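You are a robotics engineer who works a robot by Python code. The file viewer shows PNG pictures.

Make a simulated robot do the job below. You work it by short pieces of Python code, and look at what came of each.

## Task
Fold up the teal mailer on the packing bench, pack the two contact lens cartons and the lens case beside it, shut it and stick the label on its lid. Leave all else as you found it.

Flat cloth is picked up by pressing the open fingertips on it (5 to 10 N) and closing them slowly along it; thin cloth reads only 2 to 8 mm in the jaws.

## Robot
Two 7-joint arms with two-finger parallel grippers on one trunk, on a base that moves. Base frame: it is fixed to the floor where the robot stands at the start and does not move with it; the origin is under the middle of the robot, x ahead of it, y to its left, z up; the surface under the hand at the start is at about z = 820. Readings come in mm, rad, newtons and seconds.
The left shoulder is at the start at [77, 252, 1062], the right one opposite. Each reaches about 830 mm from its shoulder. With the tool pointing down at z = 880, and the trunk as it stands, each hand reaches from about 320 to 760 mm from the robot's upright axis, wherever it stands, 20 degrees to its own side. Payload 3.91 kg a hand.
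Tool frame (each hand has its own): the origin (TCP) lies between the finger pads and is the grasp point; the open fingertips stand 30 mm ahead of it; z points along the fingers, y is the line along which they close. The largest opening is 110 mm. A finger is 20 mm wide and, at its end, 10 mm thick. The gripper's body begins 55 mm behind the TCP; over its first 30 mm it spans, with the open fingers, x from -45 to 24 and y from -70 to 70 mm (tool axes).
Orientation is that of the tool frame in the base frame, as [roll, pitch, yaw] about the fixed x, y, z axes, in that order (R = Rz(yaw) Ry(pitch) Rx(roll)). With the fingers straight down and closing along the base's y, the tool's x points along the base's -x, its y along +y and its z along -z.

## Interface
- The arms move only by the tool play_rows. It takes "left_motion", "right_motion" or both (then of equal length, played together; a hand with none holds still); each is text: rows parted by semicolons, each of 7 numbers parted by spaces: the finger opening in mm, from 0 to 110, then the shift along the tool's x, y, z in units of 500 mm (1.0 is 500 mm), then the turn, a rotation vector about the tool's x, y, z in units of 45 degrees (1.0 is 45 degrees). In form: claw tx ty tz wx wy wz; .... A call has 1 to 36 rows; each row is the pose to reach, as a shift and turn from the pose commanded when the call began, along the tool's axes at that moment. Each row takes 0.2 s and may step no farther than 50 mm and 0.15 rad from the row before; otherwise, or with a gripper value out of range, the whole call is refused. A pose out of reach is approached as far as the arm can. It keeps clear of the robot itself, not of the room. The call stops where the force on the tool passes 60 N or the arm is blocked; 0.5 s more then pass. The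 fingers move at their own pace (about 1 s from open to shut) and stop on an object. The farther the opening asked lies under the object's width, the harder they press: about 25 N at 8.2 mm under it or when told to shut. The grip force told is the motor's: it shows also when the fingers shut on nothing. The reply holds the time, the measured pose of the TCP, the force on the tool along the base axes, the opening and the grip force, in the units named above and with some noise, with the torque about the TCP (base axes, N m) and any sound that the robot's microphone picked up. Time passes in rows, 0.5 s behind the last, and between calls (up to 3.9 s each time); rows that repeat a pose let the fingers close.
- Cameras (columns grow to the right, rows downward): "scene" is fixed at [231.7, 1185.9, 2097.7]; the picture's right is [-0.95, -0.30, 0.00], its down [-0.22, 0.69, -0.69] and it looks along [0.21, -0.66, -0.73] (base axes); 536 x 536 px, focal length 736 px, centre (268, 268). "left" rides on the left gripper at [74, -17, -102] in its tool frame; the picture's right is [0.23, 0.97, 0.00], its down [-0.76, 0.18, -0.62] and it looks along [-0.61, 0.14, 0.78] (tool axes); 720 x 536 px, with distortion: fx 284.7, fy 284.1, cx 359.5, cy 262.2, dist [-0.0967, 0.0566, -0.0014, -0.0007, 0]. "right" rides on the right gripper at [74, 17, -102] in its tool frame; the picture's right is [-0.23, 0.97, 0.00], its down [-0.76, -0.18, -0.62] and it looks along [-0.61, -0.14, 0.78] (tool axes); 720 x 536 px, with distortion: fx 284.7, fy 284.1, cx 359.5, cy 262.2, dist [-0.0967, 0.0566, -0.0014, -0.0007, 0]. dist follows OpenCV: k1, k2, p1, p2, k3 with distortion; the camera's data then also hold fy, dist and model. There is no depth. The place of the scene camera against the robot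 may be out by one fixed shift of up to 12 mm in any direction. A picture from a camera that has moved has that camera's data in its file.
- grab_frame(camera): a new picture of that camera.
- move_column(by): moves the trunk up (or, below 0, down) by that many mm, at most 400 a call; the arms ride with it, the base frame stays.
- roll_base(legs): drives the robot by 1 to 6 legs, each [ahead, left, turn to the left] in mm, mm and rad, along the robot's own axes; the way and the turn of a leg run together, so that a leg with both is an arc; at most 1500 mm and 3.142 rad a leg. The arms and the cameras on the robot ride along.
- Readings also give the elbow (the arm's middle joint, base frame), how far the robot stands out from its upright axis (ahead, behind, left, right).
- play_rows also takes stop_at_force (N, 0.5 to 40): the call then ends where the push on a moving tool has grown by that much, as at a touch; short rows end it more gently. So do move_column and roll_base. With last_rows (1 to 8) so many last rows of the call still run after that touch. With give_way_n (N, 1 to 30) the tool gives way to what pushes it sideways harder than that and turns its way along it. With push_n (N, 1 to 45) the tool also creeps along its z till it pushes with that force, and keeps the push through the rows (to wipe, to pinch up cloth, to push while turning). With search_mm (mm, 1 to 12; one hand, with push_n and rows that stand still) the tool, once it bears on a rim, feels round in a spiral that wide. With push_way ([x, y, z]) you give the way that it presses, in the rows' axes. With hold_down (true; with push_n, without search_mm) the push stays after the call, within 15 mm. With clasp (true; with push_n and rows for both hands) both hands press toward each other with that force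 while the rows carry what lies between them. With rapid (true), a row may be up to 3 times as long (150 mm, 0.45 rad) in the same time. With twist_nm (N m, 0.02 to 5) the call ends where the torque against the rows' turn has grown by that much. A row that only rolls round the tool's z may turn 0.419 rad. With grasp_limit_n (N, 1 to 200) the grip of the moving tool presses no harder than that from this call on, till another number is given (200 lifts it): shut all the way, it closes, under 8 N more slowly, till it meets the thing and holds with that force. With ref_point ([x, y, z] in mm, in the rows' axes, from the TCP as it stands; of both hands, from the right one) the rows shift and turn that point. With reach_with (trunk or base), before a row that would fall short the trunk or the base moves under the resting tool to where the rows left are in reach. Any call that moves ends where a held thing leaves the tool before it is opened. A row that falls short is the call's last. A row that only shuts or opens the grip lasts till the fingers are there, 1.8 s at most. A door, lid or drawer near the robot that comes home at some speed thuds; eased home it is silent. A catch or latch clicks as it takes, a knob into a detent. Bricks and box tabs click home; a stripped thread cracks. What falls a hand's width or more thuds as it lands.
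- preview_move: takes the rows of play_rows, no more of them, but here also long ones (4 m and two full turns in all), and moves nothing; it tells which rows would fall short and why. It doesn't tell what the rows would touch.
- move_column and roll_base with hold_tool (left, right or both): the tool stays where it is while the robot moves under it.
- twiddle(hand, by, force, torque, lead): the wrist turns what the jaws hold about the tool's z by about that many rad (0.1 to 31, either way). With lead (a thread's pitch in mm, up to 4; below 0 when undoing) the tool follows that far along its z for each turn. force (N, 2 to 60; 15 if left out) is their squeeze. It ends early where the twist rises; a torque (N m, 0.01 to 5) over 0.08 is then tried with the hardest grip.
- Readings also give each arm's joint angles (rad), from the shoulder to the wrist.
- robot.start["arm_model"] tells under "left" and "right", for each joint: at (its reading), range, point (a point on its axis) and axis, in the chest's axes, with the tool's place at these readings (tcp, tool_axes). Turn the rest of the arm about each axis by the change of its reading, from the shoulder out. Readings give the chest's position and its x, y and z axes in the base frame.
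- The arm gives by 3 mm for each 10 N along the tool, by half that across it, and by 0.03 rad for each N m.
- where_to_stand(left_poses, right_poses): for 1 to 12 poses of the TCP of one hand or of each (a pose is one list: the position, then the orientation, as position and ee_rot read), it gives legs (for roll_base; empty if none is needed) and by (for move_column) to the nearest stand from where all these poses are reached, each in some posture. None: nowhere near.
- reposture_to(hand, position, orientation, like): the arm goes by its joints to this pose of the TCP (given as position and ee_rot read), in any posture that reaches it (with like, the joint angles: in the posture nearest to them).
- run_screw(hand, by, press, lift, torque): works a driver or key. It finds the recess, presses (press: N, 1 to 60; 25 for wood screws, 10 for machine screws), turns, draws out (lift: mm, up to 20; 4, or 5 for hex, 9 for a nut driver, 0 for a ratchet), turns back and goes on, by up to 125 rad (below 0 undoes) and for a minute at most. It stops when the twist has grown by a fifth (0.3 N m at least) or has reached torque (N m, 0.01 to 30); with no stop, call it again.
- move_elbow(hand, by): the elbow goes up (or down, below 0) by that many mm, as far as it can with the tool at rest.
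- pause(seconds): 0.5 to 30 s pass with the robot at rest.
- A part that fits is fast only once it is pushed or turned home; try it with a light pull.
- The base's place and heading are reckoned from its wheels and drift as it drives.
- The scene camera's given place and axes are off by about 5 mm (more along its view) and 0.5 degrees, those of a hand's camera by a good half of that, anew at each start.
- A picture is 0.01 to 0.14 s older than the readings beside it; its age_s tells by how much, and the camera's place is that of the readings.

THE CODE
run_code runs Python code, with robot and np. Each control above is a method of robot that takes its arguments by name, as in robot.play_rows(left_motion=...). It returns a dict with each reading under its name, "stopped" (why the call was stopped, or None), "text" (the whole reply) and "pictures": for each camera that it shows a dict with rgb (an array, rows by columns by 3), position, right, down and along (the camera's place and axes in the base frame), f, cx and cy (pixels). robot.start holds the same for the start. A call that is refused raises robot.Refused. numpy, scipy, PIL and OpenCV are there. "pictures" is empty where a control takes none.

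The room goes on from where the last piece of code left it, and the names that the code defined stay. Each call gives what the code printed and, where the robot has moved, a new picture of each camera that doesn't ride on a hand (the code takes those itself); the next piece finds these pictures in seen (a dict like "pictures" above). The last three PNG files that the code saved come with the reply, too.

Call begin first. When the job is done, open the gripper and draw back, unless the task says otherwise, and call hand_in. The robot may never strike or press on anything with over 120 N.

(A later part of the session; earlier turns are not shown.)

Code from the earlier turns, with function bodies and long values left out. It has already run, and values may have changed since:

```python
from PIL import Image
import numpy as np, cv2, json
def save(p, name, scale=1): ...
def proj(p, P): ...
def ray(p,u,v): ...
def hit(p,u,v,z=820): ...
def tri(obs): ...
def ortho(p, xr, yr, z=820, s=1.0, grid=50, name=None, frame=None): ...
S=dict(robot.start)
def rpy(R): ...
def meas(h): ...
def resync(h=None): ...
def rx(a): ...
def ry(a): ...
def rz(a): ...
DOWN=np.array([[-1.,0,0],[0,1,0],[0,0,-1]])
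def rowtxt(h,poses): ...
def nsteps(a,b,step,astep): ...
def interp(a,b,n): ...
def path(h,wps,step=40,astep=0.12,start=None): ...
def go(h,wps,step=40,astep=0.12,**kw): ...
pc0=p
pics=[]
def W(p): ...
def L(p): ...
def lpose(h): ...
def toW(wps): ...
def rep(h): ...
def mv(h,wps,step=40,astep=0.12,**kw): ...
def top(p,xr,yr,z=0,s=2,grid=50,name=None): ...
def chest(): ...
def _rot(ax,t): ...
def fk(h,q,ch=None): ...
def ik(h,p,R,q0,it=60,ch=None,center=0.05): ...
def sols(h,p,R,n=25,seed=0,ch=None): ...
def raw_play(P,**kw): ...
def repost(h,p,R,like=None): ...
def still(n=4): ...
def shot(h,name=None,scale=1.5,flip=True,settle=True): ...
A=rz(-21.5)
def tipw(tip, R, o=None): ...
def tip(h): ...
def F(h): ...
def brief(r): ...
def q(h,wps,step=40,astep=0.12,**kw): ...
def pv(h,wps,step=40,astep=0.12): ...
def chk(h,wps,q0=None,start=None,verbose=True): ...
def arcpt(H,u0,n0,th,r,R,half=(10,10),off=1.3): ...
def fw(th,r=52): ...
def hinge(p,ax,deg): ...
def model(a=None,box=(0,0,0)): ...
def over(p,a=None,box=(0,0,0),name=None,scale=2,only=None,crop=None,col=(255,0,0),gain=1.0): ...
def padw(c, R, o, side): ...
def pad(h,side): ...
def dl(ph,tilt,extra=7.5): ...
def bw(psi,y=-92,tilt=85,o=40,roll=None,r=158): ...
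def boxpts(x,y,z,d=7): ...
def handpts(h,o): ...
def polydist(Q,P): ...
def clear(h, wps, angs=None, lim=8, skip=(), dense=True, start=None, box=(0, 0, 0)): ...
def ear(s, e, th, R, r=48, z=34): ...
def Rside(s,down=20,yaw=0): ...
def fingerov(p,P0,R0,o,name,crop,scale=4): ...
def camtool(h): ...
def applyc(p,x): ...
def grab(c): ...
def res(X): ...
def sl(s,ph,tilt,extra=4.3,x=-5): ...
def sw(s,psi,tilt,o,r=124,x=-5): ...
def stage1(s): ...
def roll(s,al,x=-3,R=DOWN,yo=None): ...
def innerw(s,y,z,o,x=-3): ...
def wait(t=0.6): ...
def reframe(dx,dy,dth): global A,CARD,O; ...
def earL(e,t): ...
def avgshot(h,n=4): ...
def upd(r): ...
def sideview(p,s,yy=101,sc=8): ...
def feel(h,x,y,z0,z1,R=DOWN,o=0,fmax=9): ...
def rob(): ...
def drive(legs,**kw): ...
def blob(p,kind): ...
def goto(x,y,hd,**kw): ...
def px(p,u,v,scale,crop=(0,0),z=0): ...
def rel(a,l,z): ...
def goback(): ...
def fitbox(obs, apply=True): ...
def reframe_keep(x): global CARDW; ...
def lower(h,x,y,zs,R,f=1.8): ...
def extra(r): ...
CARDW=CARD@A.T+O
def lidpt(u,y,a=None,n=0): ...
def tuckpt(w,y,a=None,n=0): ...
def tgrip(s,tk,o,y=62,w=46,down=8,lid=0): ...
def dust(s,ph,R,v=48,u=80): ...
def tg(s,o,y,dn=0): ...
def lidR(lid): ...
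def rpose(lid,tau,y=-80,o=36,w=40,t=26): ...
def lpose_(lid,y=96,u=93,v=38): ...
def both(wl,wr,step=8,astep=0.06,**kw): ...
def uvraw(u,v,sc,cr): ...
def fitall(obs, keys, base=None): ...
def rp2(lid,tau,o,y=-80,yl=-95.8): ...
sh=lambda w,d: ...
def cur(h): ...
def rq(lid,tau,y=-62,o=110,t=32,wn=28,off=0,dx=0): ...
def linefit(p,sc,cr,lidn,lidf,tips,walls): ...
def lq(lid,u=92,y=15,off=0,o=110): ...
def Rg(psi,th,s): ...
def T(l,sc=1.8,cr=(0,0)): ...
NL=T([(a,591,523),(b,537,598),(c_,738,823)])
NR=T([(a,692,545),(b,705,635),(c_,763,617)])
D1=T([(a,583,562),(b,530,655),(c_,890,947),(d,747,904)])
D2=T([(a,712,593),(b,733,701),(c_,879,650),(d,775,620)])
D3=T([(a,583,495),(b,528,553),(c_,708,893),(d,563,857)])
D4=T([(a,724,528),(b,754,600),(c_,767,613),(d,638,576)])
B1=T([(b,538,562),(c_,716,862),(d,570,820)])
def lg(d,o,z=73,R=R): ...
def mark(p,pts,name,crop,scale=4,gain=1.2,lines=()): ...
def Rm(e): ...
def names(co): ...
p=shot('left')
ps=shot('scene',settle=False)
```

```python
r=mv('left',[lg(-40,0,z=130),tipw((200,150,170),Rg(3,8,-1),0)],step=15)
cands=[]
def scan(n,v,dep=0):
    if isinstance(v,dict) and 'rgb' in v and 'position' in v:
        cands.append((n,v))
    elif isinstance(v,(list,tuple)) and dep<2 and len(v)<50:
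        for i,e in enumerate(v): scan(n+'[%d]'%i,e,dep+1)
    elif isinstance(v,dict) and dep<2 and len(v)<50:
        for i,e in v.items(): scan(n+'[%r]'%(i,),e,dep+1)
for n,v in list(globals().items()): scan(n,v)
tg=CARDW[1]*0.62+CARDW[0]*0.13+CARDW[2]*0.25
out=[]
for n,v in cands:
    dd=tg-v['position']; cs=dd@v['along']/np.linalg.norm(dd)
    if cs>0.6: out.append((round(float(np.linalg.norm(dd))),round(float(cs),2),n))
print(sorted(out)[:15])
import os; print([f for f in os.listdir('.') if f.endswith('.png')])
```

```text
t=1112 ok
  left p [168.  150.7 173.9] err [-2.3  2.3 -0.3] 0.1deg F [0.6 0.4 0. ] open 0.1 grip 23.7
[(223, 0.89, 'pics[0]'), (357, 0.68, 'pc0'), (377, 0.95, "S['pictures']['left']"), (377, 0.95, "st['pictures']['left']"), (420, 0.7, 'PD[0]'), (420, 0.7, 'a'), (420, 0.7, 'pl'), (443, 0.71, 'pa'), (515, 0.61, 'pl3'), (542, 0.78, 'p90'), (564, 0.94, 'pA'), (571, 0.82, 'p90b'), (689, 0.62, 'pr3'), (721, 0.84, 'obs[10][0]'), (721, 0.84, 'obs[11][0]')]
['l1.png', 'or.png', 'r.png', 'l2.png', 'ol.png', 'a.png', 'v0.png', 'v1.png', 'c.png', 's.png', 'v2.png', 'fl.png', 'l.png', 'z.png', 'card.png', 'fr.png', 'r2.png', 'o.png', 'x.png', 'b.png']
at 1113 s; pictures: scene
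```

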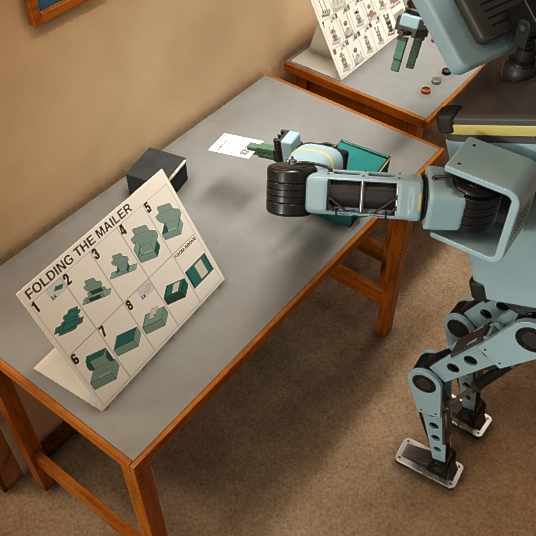

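```python
import cv2
def cardview(p,u0=0.36,u1=1.02,v0=-0.05,v1=0.55,s=4.5):
    e1=CARDW[1]-CARDW[0]; e2=CARDW[3]-CARDW[0]
    nu=int((u1-u0)*np.linalg.norm(e1)*s); nv=int((v1-v0)*np.linalg.norm(e2)*s)
    U,V=np.meshgrid(np.linspace(u0,u1,nu),np.linspace(v1,v0,nv))
    P=CARDW[0]+U[...,None]*e1+V[...,None]*e2
    uv=proj(p,P.reshape(-1,3)).reshape(nv,nu,2).astype(np.float32)
    return cv2.remap(p['rgb'],uv[...,0],uv[...,1],cv2.INTER_CUBIC)
Image.fromarray(cardview(pics[0])).save('c1.png'); Image.fromarray(cardview(pc0)).save('c2.png'); print(len(pics))
```

```text
4
at 1113 s; pictures: c1.png, c2.png
```

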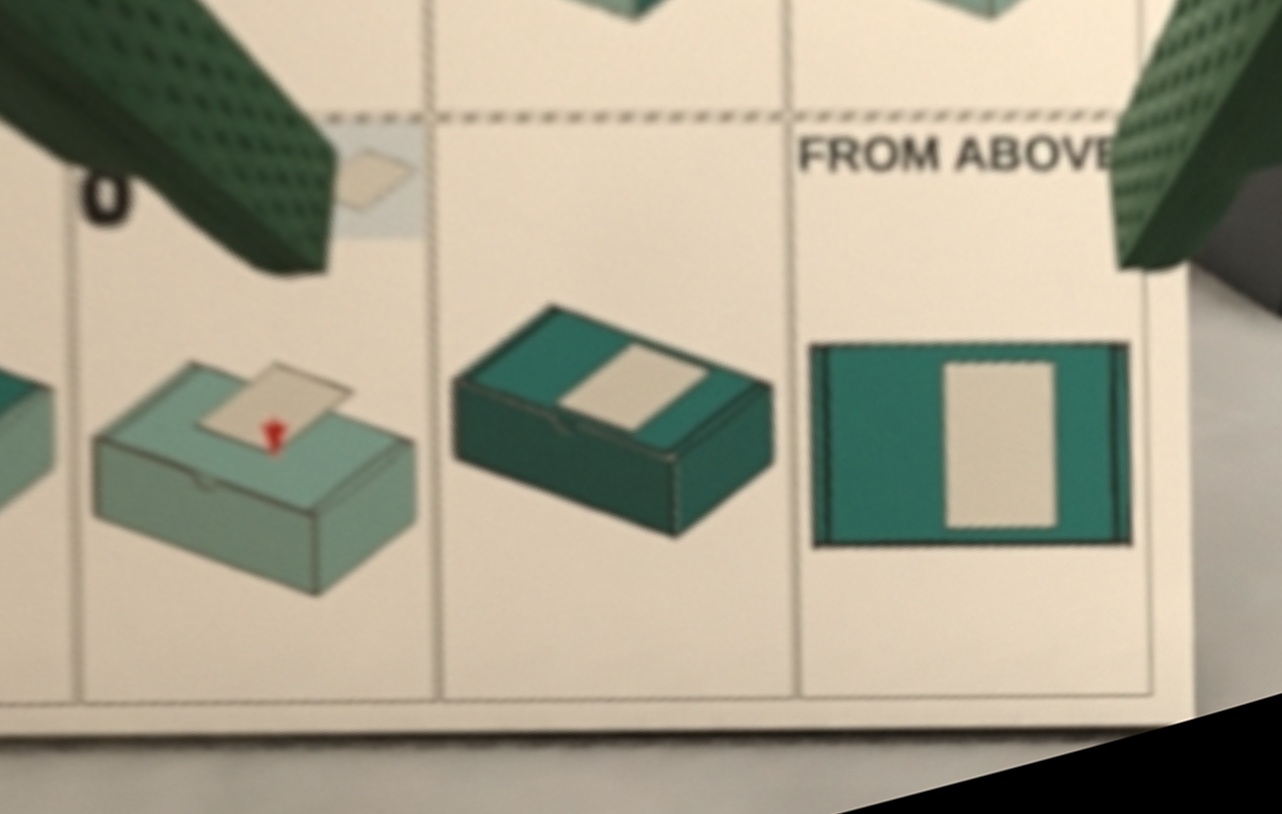

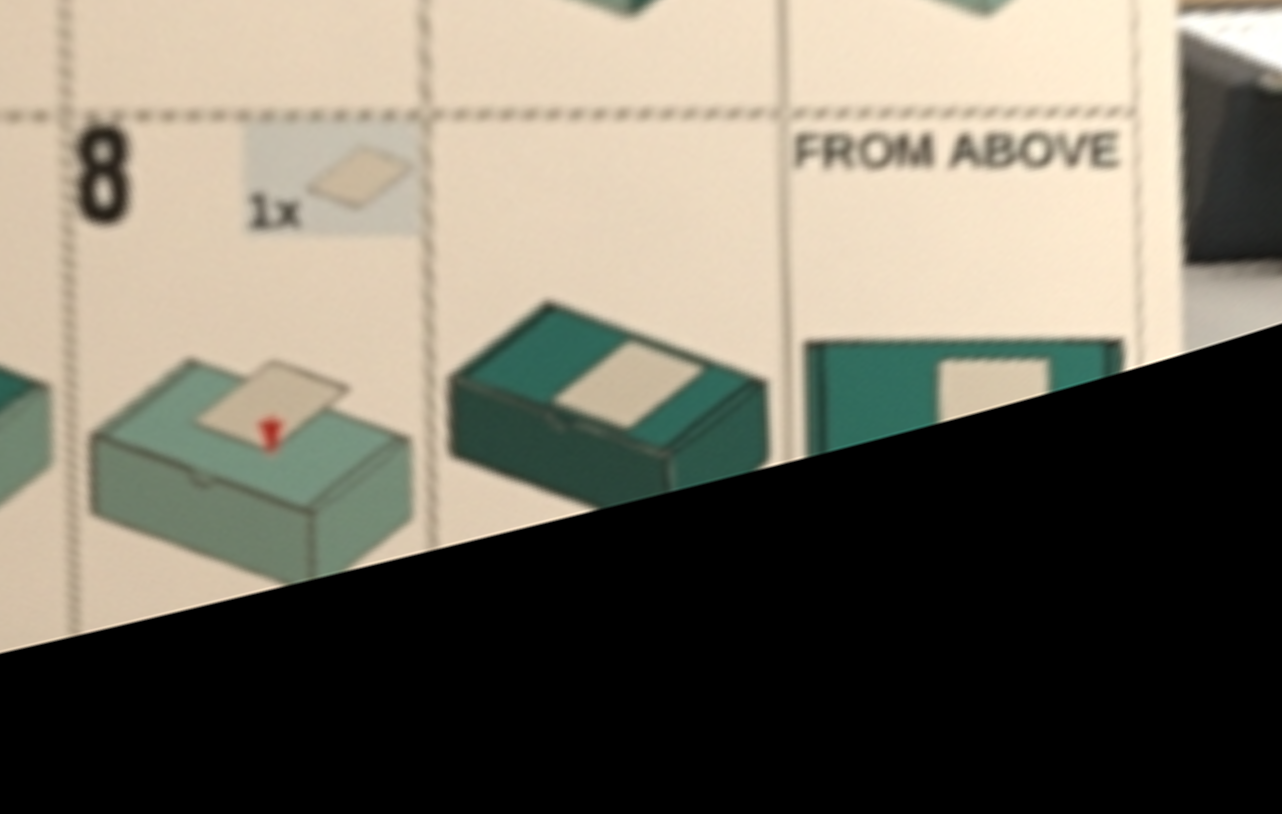

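```python
Rp=Rg(0,8,-1)
wl=[tipw((90,70,170),Rg(0,8,-1),0),tipw((-38,-20,150),Rp,0),tipw((-38,-20,118),Rp,0)]
clear('left',wl+[tipw((-38,-20,93),Rp,0)],lim=25); chk('left',wl+[tipw((-38,-20,93),Rp,0),tipw((-90,-20,93),Rp,0)]); pv('left',wl+[tipw((-38,-20,93),Rp,0),tipw((-100,-20,93),Rp,0)])
print(rob(),S['stands out'],L(np.array(S['chest position'])))
```

```text
clear: {'finger-F': (5.7, 3), 'finger-lid': (9.5, 3), 'finger-tuck': (9.5, 3)}
rows 16 maxerr 0.0 margin,joint,row (np.float64(0.21), 6, 5) q [ 0.28  0.03 -1.24  2.03 -1.41 -1.35 -0.45] elbow [-392.82  262.43   32.1 ]
preview: every row is in reach
(array([-437.7 ,   30.45]), np.float64(-3.5878539746110008)) [628.0, 280.0, 476.0, 599.0] [-405.13   28.25  372.5 ]
at 1113 s; pictures: scene
```

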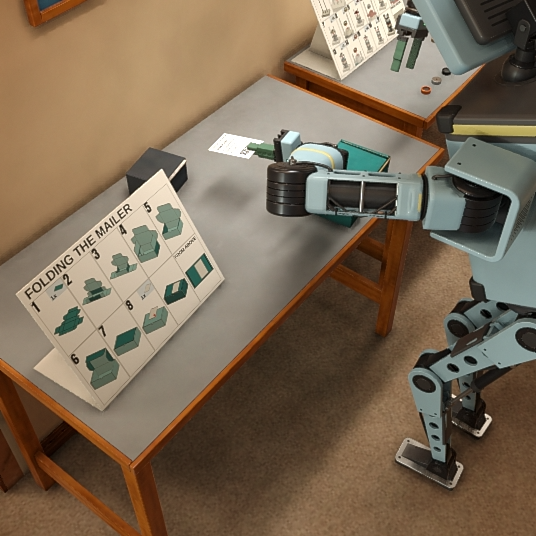

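```python
r=drive([[-90,0,0]])
wr=[tipw((20,-120,190),rx(25)@ry(10)@DOWN,110)]
clear('right',wr); chk('right',wr)
if pv('right',wr): mv('right',wr,step=20)
pr=shot('right'); over(pr,name='r.png',scale=1.8,only=['lid','F','L','R'])
```

```text
t=1114 ok (array([-526.53,   36.18]), np.float64(-3.817037092663327)) [629.0, 280.0, 475.0, 599.0]
clear: {}
rows 7 maxerr 0.0 margin,joint,row (np.float64(0.34), 6, 0) q [ 1.85  0.51 -1.33  1.27  1.88 -1.59  0.67] elbow [-199.06 -376.25  341.98]
preview: every row is in reach
t=1117 ok
  right p [  23.2 -131.8  217.2] err [-2.   0.7  0.4] 0.4deg F [-1.3  0.7  0.1] open 109.4 grip 0.0
at 1117 s; pictures: scene, r.png
```

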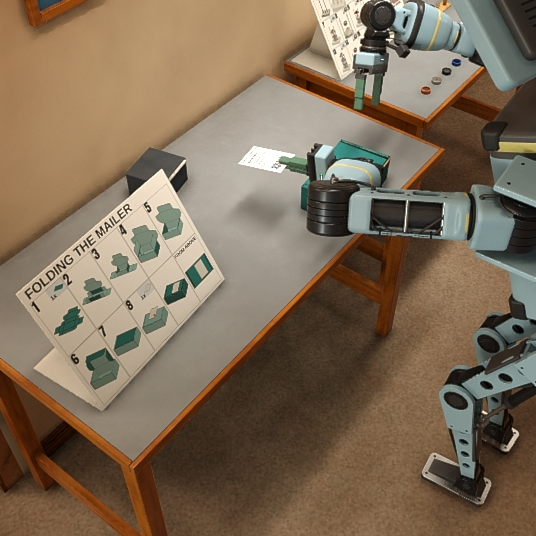

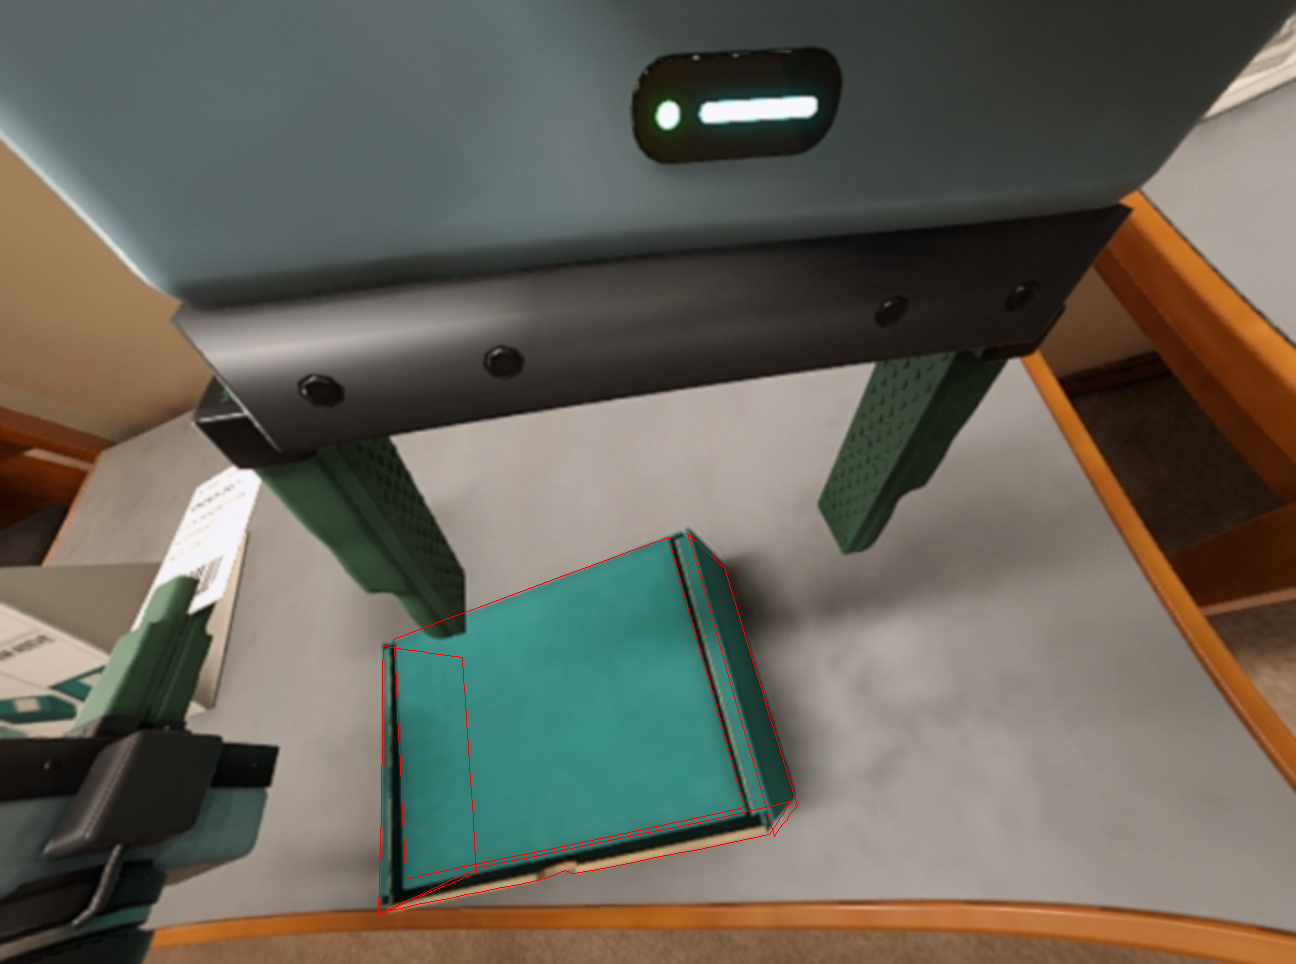

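```python
wl=[tipw((30,70,165),Rp,0),tipw((-38,-20,150),Rp,0),tipw((-38,-20,118),Rp,0)]
clear('left',wl,lim=25); chk('left',wl)
if pv('left',wl): mv('left',wl,step=14)
pr=shot('right'); over(pr,name='r.png',scale=4,crop=(170,260,480,536),only=['none']); PH=[pr]
pl=shot('left',settle=False); over(pl,name='l.png',scale=3,crop=(240,200,600,536),only=['lid','F']); print(tip('left'),L(np.array(S['left_elbow'])))
```

```text
clear: {}
rows 10 maxerr 0.0 margin,joint,row (np.float64(0.24), 6, 5) q [ 0.9   0.1  -1.31  1.88 -0.86 -1.57 -0.31] elbow [-286.24  279.33   79.07]
preview: every row is in reach
t=1122 ok
  left p [-68.4 -20.7 123.1] err [-0.7 -0.7  0.9] 0.3deg F [-0.1  0.1  0.2] open 0.1 grip 23.6
[-38.79 -20.67 118.76] [-145.08  241.95  264.6 ]
at 1122 s; pictures: scene, r.png, l.png
```

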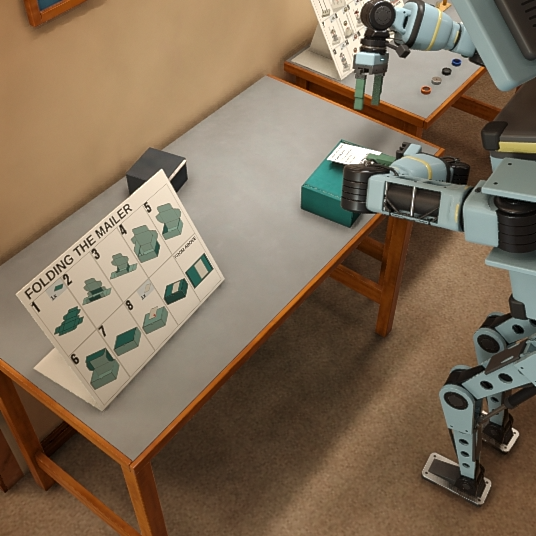

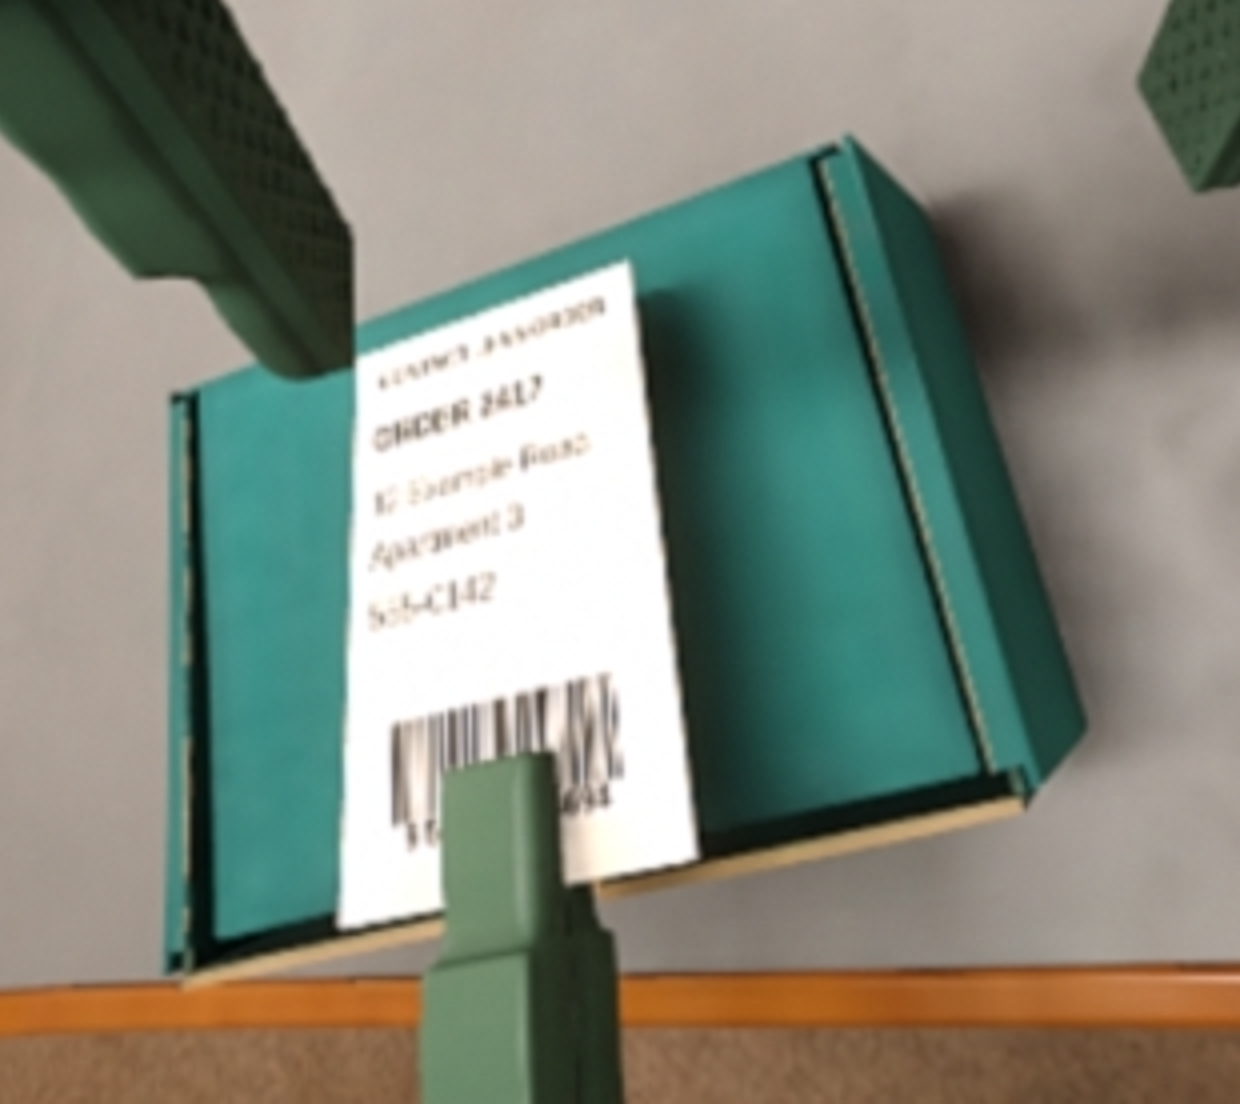

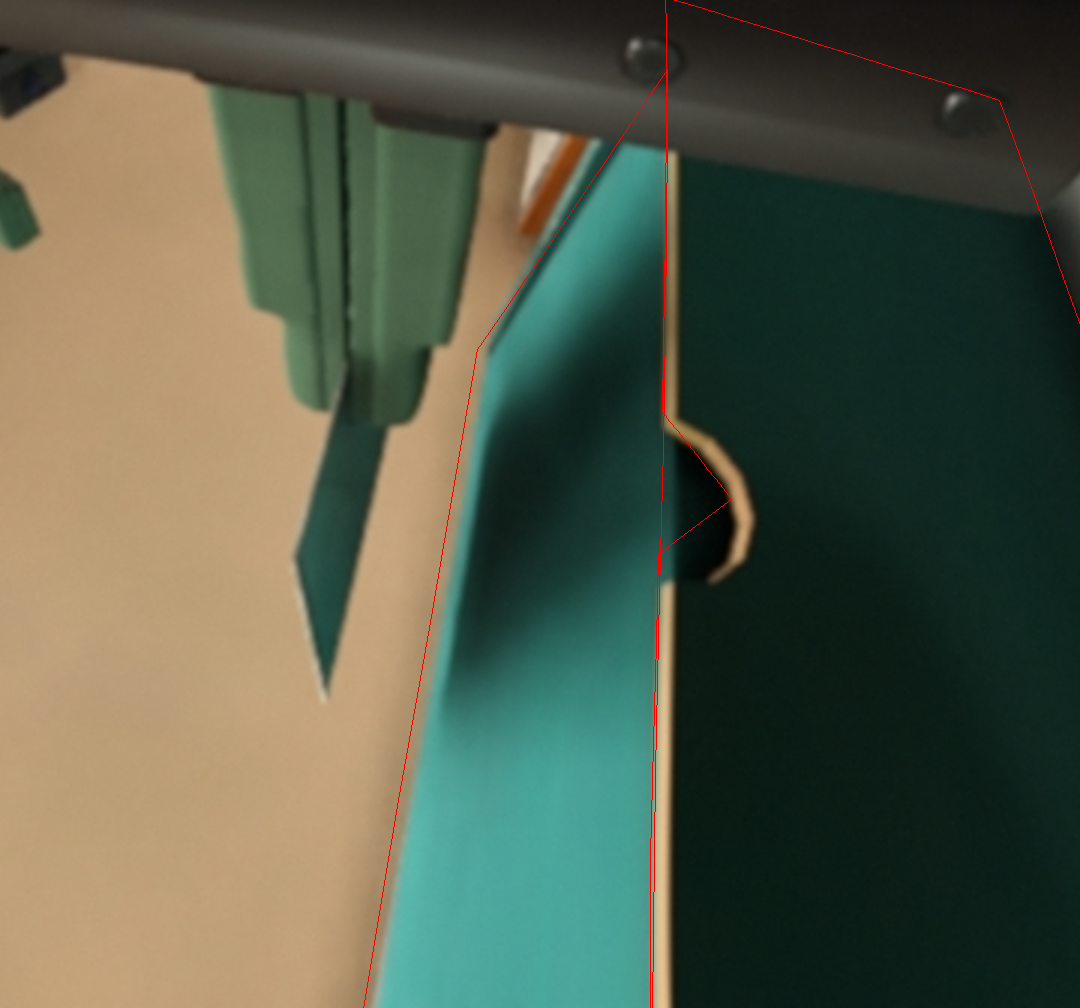

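```python
def hp(p,u,v,sc,cr,P0,n):
    dv=A.T@ray(p,*uvraw(u,v,sc,cr)); o=L(p['position']); return o+dv*((P0-o)@n)/(dv@n)
cr=(170,260); pT,RT=lpose('left'); Z=np.array([0,0,1.])
LB=np.array([hp(pr,u,v,4,cr,pT,RT[:,1]) for u,v in ((629,259),(699,859),(338,927),(357,357))]); print(LB.round(1)); print('in tool',((LB-pT)@RT).round(1))
print('centre',LB.mean(0).round(1),'yaw',np.degrees(np.arctan2(*(LB[0]-LB[1]+LB[3]-LB[2])[[1,0]])).round(1),'size',np.linalg.norm(LB[0]-LB[1]).round(1),np.linalg.norm(LB[1]-LB[2]).round(1))
BX=np.array([hp(pr,u,v,4,cr,np.array([0,0,78.]),Z) for u,v in ((849,134),(1031,802),(165,972),(169,395))]); print(BX.round(1))
LD=np.array([hp(pr,u,v,4,cr,np.array([0,0,z]),Z) for u,v,z in ((810,158,79.),(982,775,71.),(217,940,71.),(199,392,79.))]); print(LD.round(1))
for Q in (BX,LD): print('centre',Q.mean(0).round(1),'yaw',np.degrees(np.arctan2(*(Q[0]-Q[1]+Q[3]-Q[2])[[1,0]])).round(1),np.degrees(np.arctan2(*((Q[3]-Q[0]+Q[2]-Q[1])[[0,1]]*[-1,1]))).round(1))
```

```text
[[ 52.4 -59.  105.4]
 [-60.4 -59.3 121.9]
 [-59.9  17.2 121.8]
 [ 52.4  17.3 105.4]]
in tool [[-38.5  -0.  122.1]
 [-38.6  -0.    8.1]
 [ 37.9  -0.    8.8]
 [ 37.8  -0.  122.3]]
centre [ -3.8 -21.  113.6] yaw 0.1 size 114.0 76.4
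[[  73.8 -109.    78. ]
 [ -68.1 -107.3   78. ]
 [ -67.1  107.2   78. ]
 [  71.7  109.3   78. ]]
[[ 71.1 -98.4  79. ]
 [-62.9 -97.6  71. ]
 [-64.1  98.7  71. ]
 [ 68.9  96.4  79. ]]
centre [ 2.6  0.  78. ] yaw 0.1 0.1
centre [ 3.3 -0.2 75. ] yaw -0.7 0.5
at 1122 s; pictures: none, as the robot has not moved
```

```python
Rp=Rg(0,10,-1)
r=mv('left',[tipw((-31,-20,112),Rp,0),tipw((-31,-20,100),Rp,0)],step=4,astep=0.02)
Rr=ry(-10)@DOWN
def rh(x,z,y=-20.5,o=40,R=Rr): return tipw(np.array([x,y,z])-10*R[:,0],R,o)   # front-bottom edge of the tips at (x,z)
wr=[tipw((70,-60,170),rx(10)@DOWN,70),rh(60,135),rh(54,112)]
def handgap(wl,wr):
    from scipy.spatial import cKDTree
    Pl=np.vstack(list(handpts('left',wl[2]).values()))@wl[1].T+wl[0]; Pr=np.vstack(list(handpts('right',wr[2]).values()))@wr[1].T+wr[0]
    return cKDTree(Pl).query(Pr)[0].min().round(1)
print([handgap(cur('left'),w) for w in wr+[rh(52,80)]])
chk('right',wr+[rh(52,80)])
if pv('right',wr+[rh(52,80)]): mv('right',wr,step=12)
pr=shot('right'); over(pr,name='r.png',scale=3,crop=(130,220,560,536),only=['none'])
pl=shot('left',settle=False); over(pl,name='l.png',scale=4,crop=(280,260,500,536),only=['none']); print(tip('left'))
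```

```text
t=1124 ok
  left p [-61.5 -19.3 105.9] err [-0.9  0.7  0.7] 0.2deg F [0.6 0.6 0.4] open 0.1 grip 23.7
[np.float64(111.2), np.float64(80.0), np.float64(60.8), np.float64(48.2)]
rows 8 maxerr 0.0 margin,joint,row (np.float64(0.32), 6, 0) q [ 1.82  0.16 -1.58  1.23  1.32 -1.41  1.02] elbow [-165.38 -263.29  323.02]
preview: every row is in reach
t=1127 ok
  right p [ 57.4 -21.3 143.3] err [-1.3 -0.8  0. ] 0.4deg F [ 1.  -0.2 -0.4] open 40.4 grip 0.0
[-31.75 -19.22 100.97]
at 1127 s; pictures: scene, r.png, l.png
```

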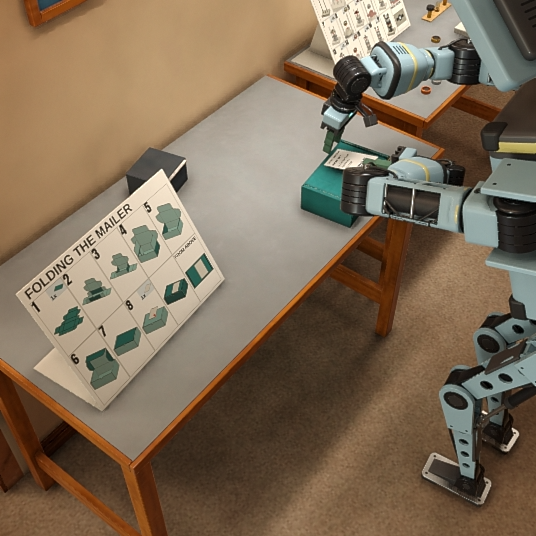

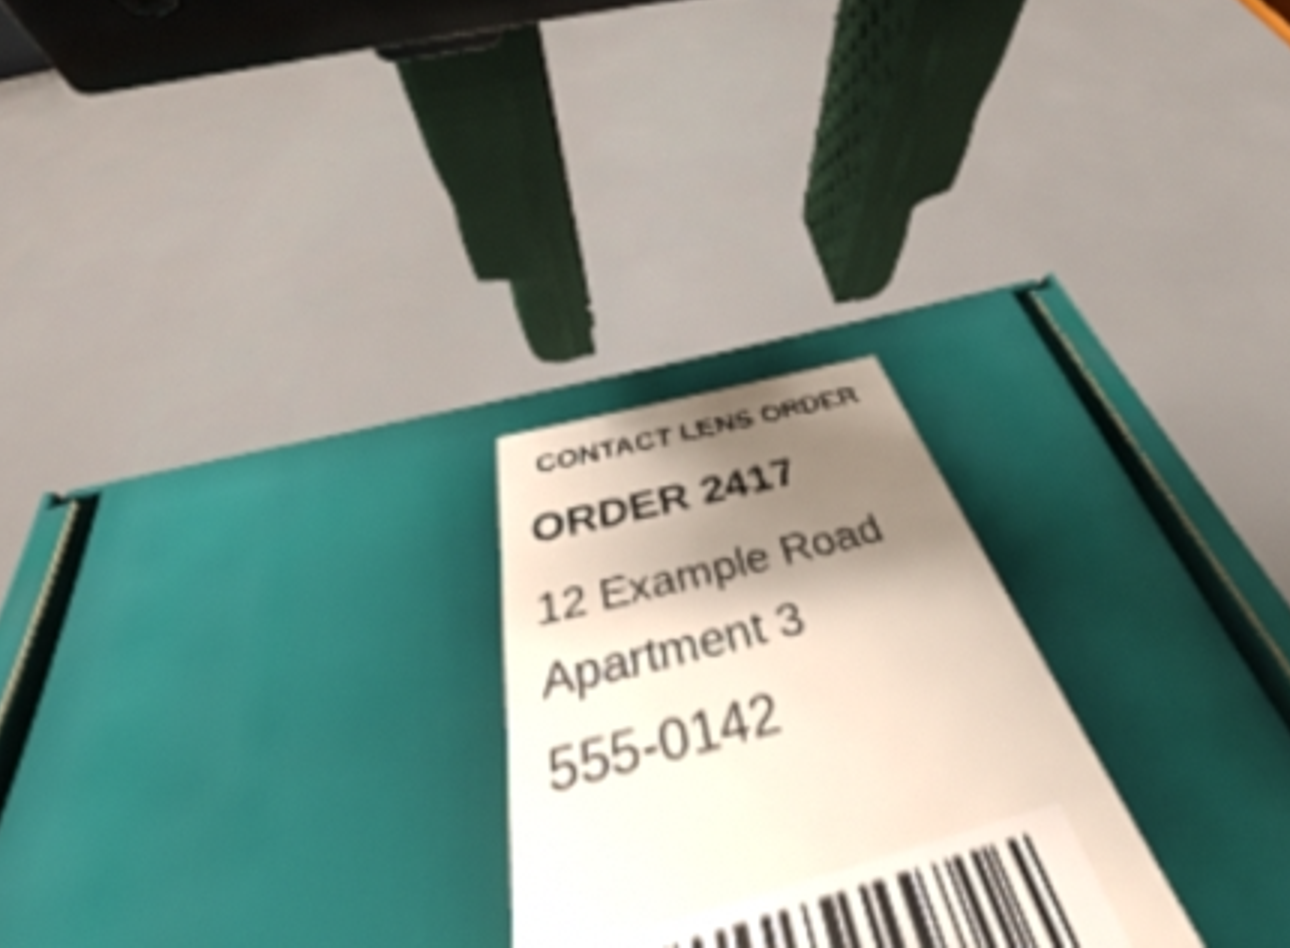

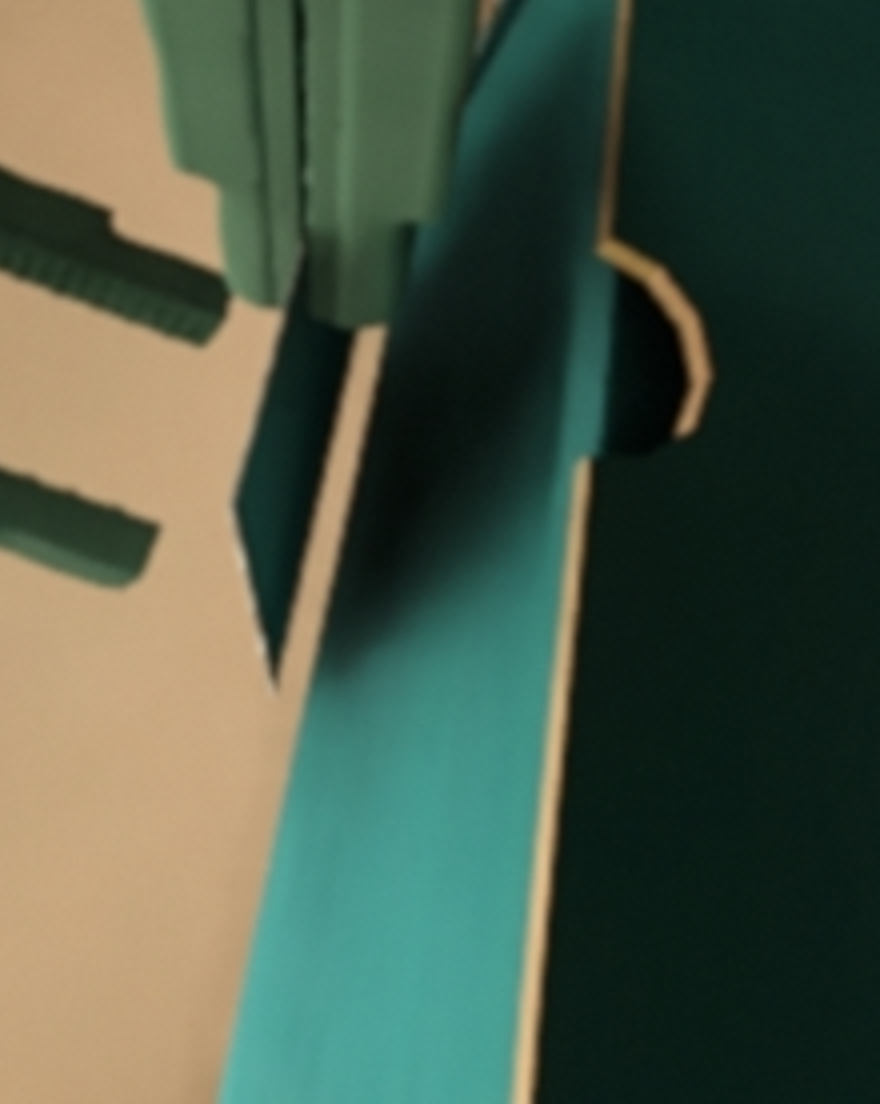

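```python
cr=(130,220); pT,RT=lpose('left')
print('label',[hp(pr,u,v,3,cr,pT,RT[:,1]).round(1) for u,v in ((497,438),(875,354),(511,940),(1195,935))])
print('lid',[hp(pr,u,v,3,cr,np.array([0,0,79.]),Z).round(1) for u,v in ((100,493),(1013,291),(560,391))])
print('walls',[hp(pr,u,v,3,cr,np.array([0,0,78.]),Z).round(1) for u,v in ((49,492),(1052,275))])
```

```text
label [array([58.2, 18.4, 85.1]), array([ 58.5, -57.5,  84.9]), array([-16.7,  18.6,  98.4]), array([-33.2, -56.8, 101.2])]
lid [array([68.3, 97.4, 79. ]), array([ 70. , -95.5,  79. ]), array([69.9,  5.9, 79. ])]
walls [array([ 71.7, 108.5,  78. ]), array([  72.6, -107. ,   78. ])]
at 1127 s; pictures: none, as the robot has not moved
```

```python
ims=[]
for z in (97,95,93.5):
    q('left',[tipw((-29.5,-20,z),Rp,0)],step=1.2); r=robot.pause(seconds=1.0); upd(r); extra(r); print(z,tip('left').round(1),F('left').round(1),S['left_opening'])
    pl=shot('left',settle=False); ims.append(over(pl,scale=5,crop=(310,310,400,460),only=['none'],gain=1.4))
    if F('left')[2]>1.5: break
im=Image.new('RGB',(450*len(ims),750)); [im.paste(i,(450*k,0)) for k,i in enumerate(ims)]; im.save('z.png')
pr=shot('right',settle=False); over(pr,name='r.png',scale=3,crop=(130,220,560,536),only=['none'])
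```

```text
97 [-31.1 -19.6  97.4] [-0.2  0.5  0.6] 0.1
95 [-31.3 -20.5  97.1] [-0.3  0.6  0.3] 0.1
93.5 [-31.  -20.   94.1] [ 0.2 -0.8 -0.6] 0.1
at 1133 s; pictures: scene, z.png, r.png
```

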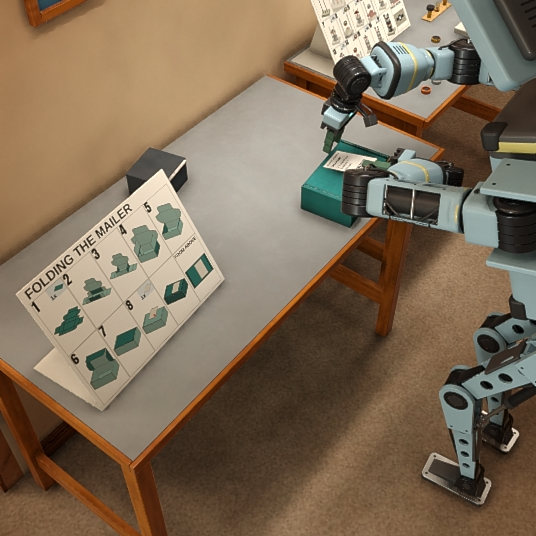

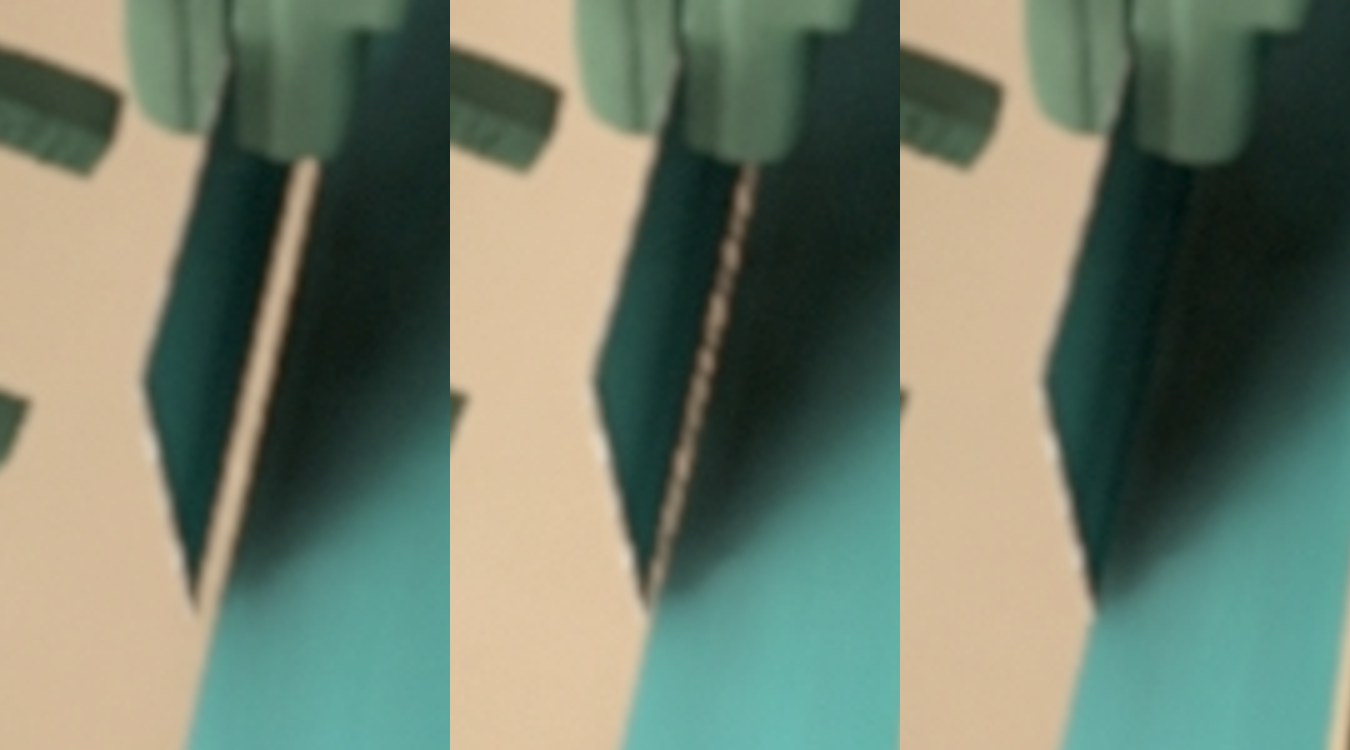

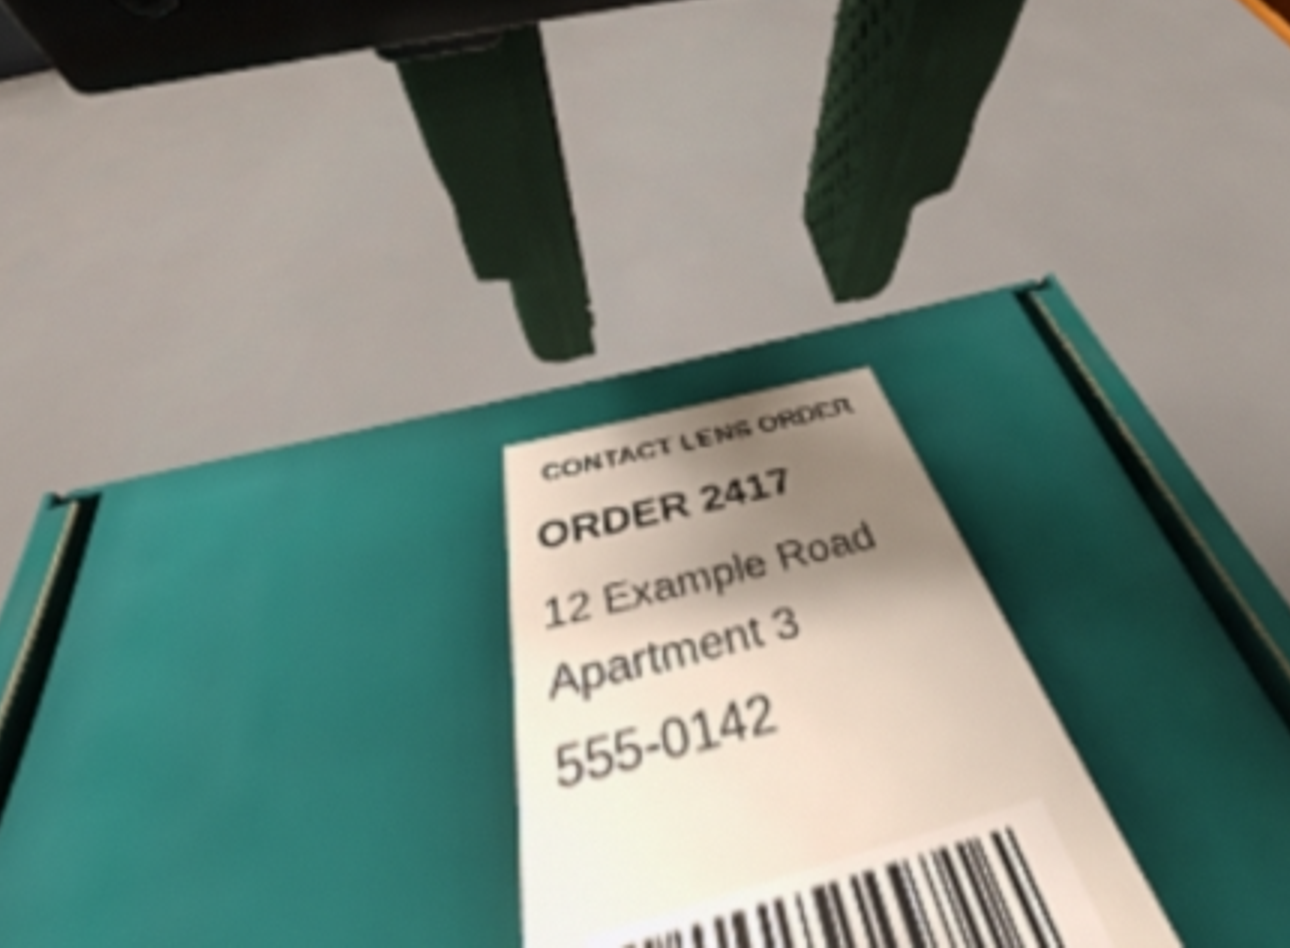

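```python
q('left',[tipw((-29.5,-20,95.5),Rp,6)],step=1.2); r=robot.pause(seconds=1.0); upd(r); extra(r); print(tip('left').round(1),F('left').round(1),S['left_opening'])
def corners(p,cr=(130,220),sc=3):
    g=p['rgb'][::-1,::-1].astype(float); m=(g[...,0]>150)&(g[...,0]>g[...,2]+12); m[:335]=0; m[:,:280]=0; m[:,560:]=0
    return m
pr1=shot('right',settle=False); pl1=shot('left',settle=False)
q('left',[tipw((-33,-20,96),Rp,6)],step=1.2); r=robot.pause(seconds=1.0); upd(r); extra(r); print(tip('left').round(1),F('left').round(1),S['left_opening'])
pr2=shot('right',settle=False); pl2=shot('left',settle=False)
ims=[over(p,scale=4,crop=(280,310,440,400),only=['none']) for p in (pr,pr1,pr2)]
im=Image.new('RGB',(640,1080)); [im.paste(i,(0,360*k)) for k,i in enumerate(ims)]; im.save('z.png')
ims=[over(p,scale=5,crop=(310,290,430,460),only=['none'],gain=1.4) for p in (pl1,pl2)]
im=Image.new('RGB',(1200,850)); [im.paste(i,(600*k,0)) for k,i in enumerate(ims)]; im.save('l.png')
```

```text
[-30.  -20.5  96.7] [0.9 0.2 0.8] 5.9
[-34.1 -19.8  96.7] [-0.1 -0.9 -0.2] 5.9
at 1137 s; pictures: scene, z.png, l.png
```

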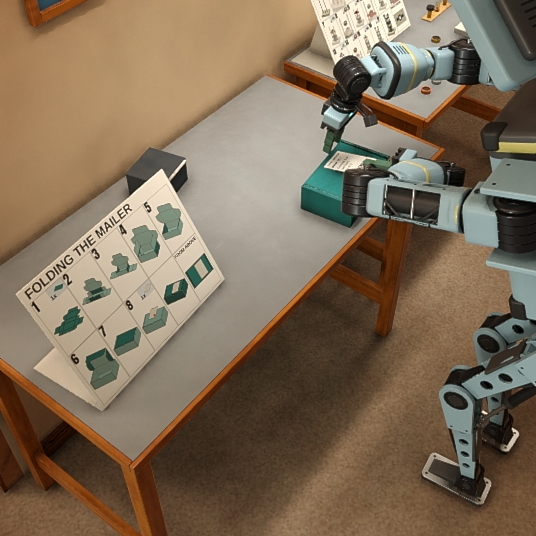

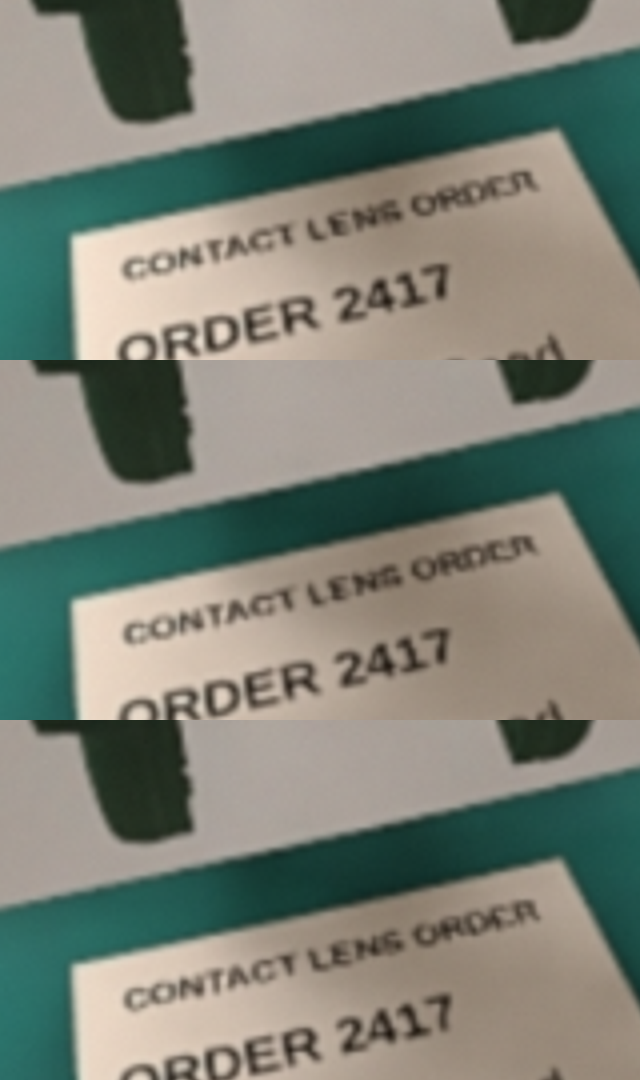

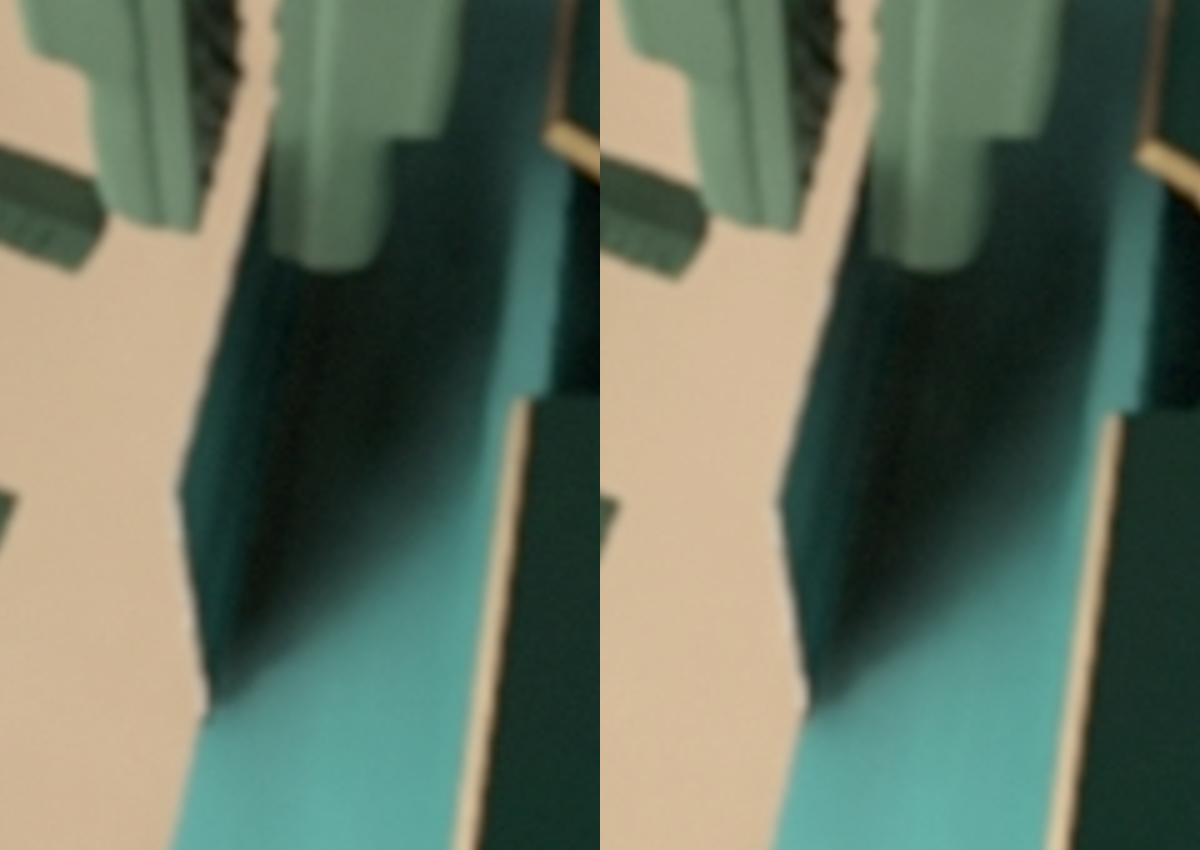

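```python
from scipy.ndimage import map_coordinates
def edge_x(p,y,x0=45,x1=66,z=78.3):
    xs=np.arange(x0,x1,0.1); uv=proj(p,np.array([W([x,y,z]) for x in xs])); g=map_coordinates(p['rgb'][...,0].astype(float),[uv[:,1],uv[:,0]],order=1)
    hi=np.median(g[100:112]) ; lo=g[-15:].mean(); th=(max(hi,g[90:140].max())+lo)/2
    i=np.where(g>th)[0].max(); return round(float(xs[i]),1)
for p in (pr,pr1,pr2): print([edge_x(p,y) for y in (12,-20,-52)])
q('left',[tipw((-37,-20,96.6),Rp,6)],step=1.2); r=robot.pause(seconds=1.0); upd(r); extra(r); print(tip('left').round(1),F('left').round(1))
pr3_=shot('right',settle=False); print([edge_x(pr3_,y) for y in (12,-20,-52)])
```

```text
[60.3, 60.2, 60.2]
[59.7, 59.5, 59.5]
[58.8, 58.7, 58.4]
[-38.3 -21.1  98.4] [-0.1 -0.1  0. ]
[56.7, 56.8, 56.8]
at 1139 s; pictures: scene
```

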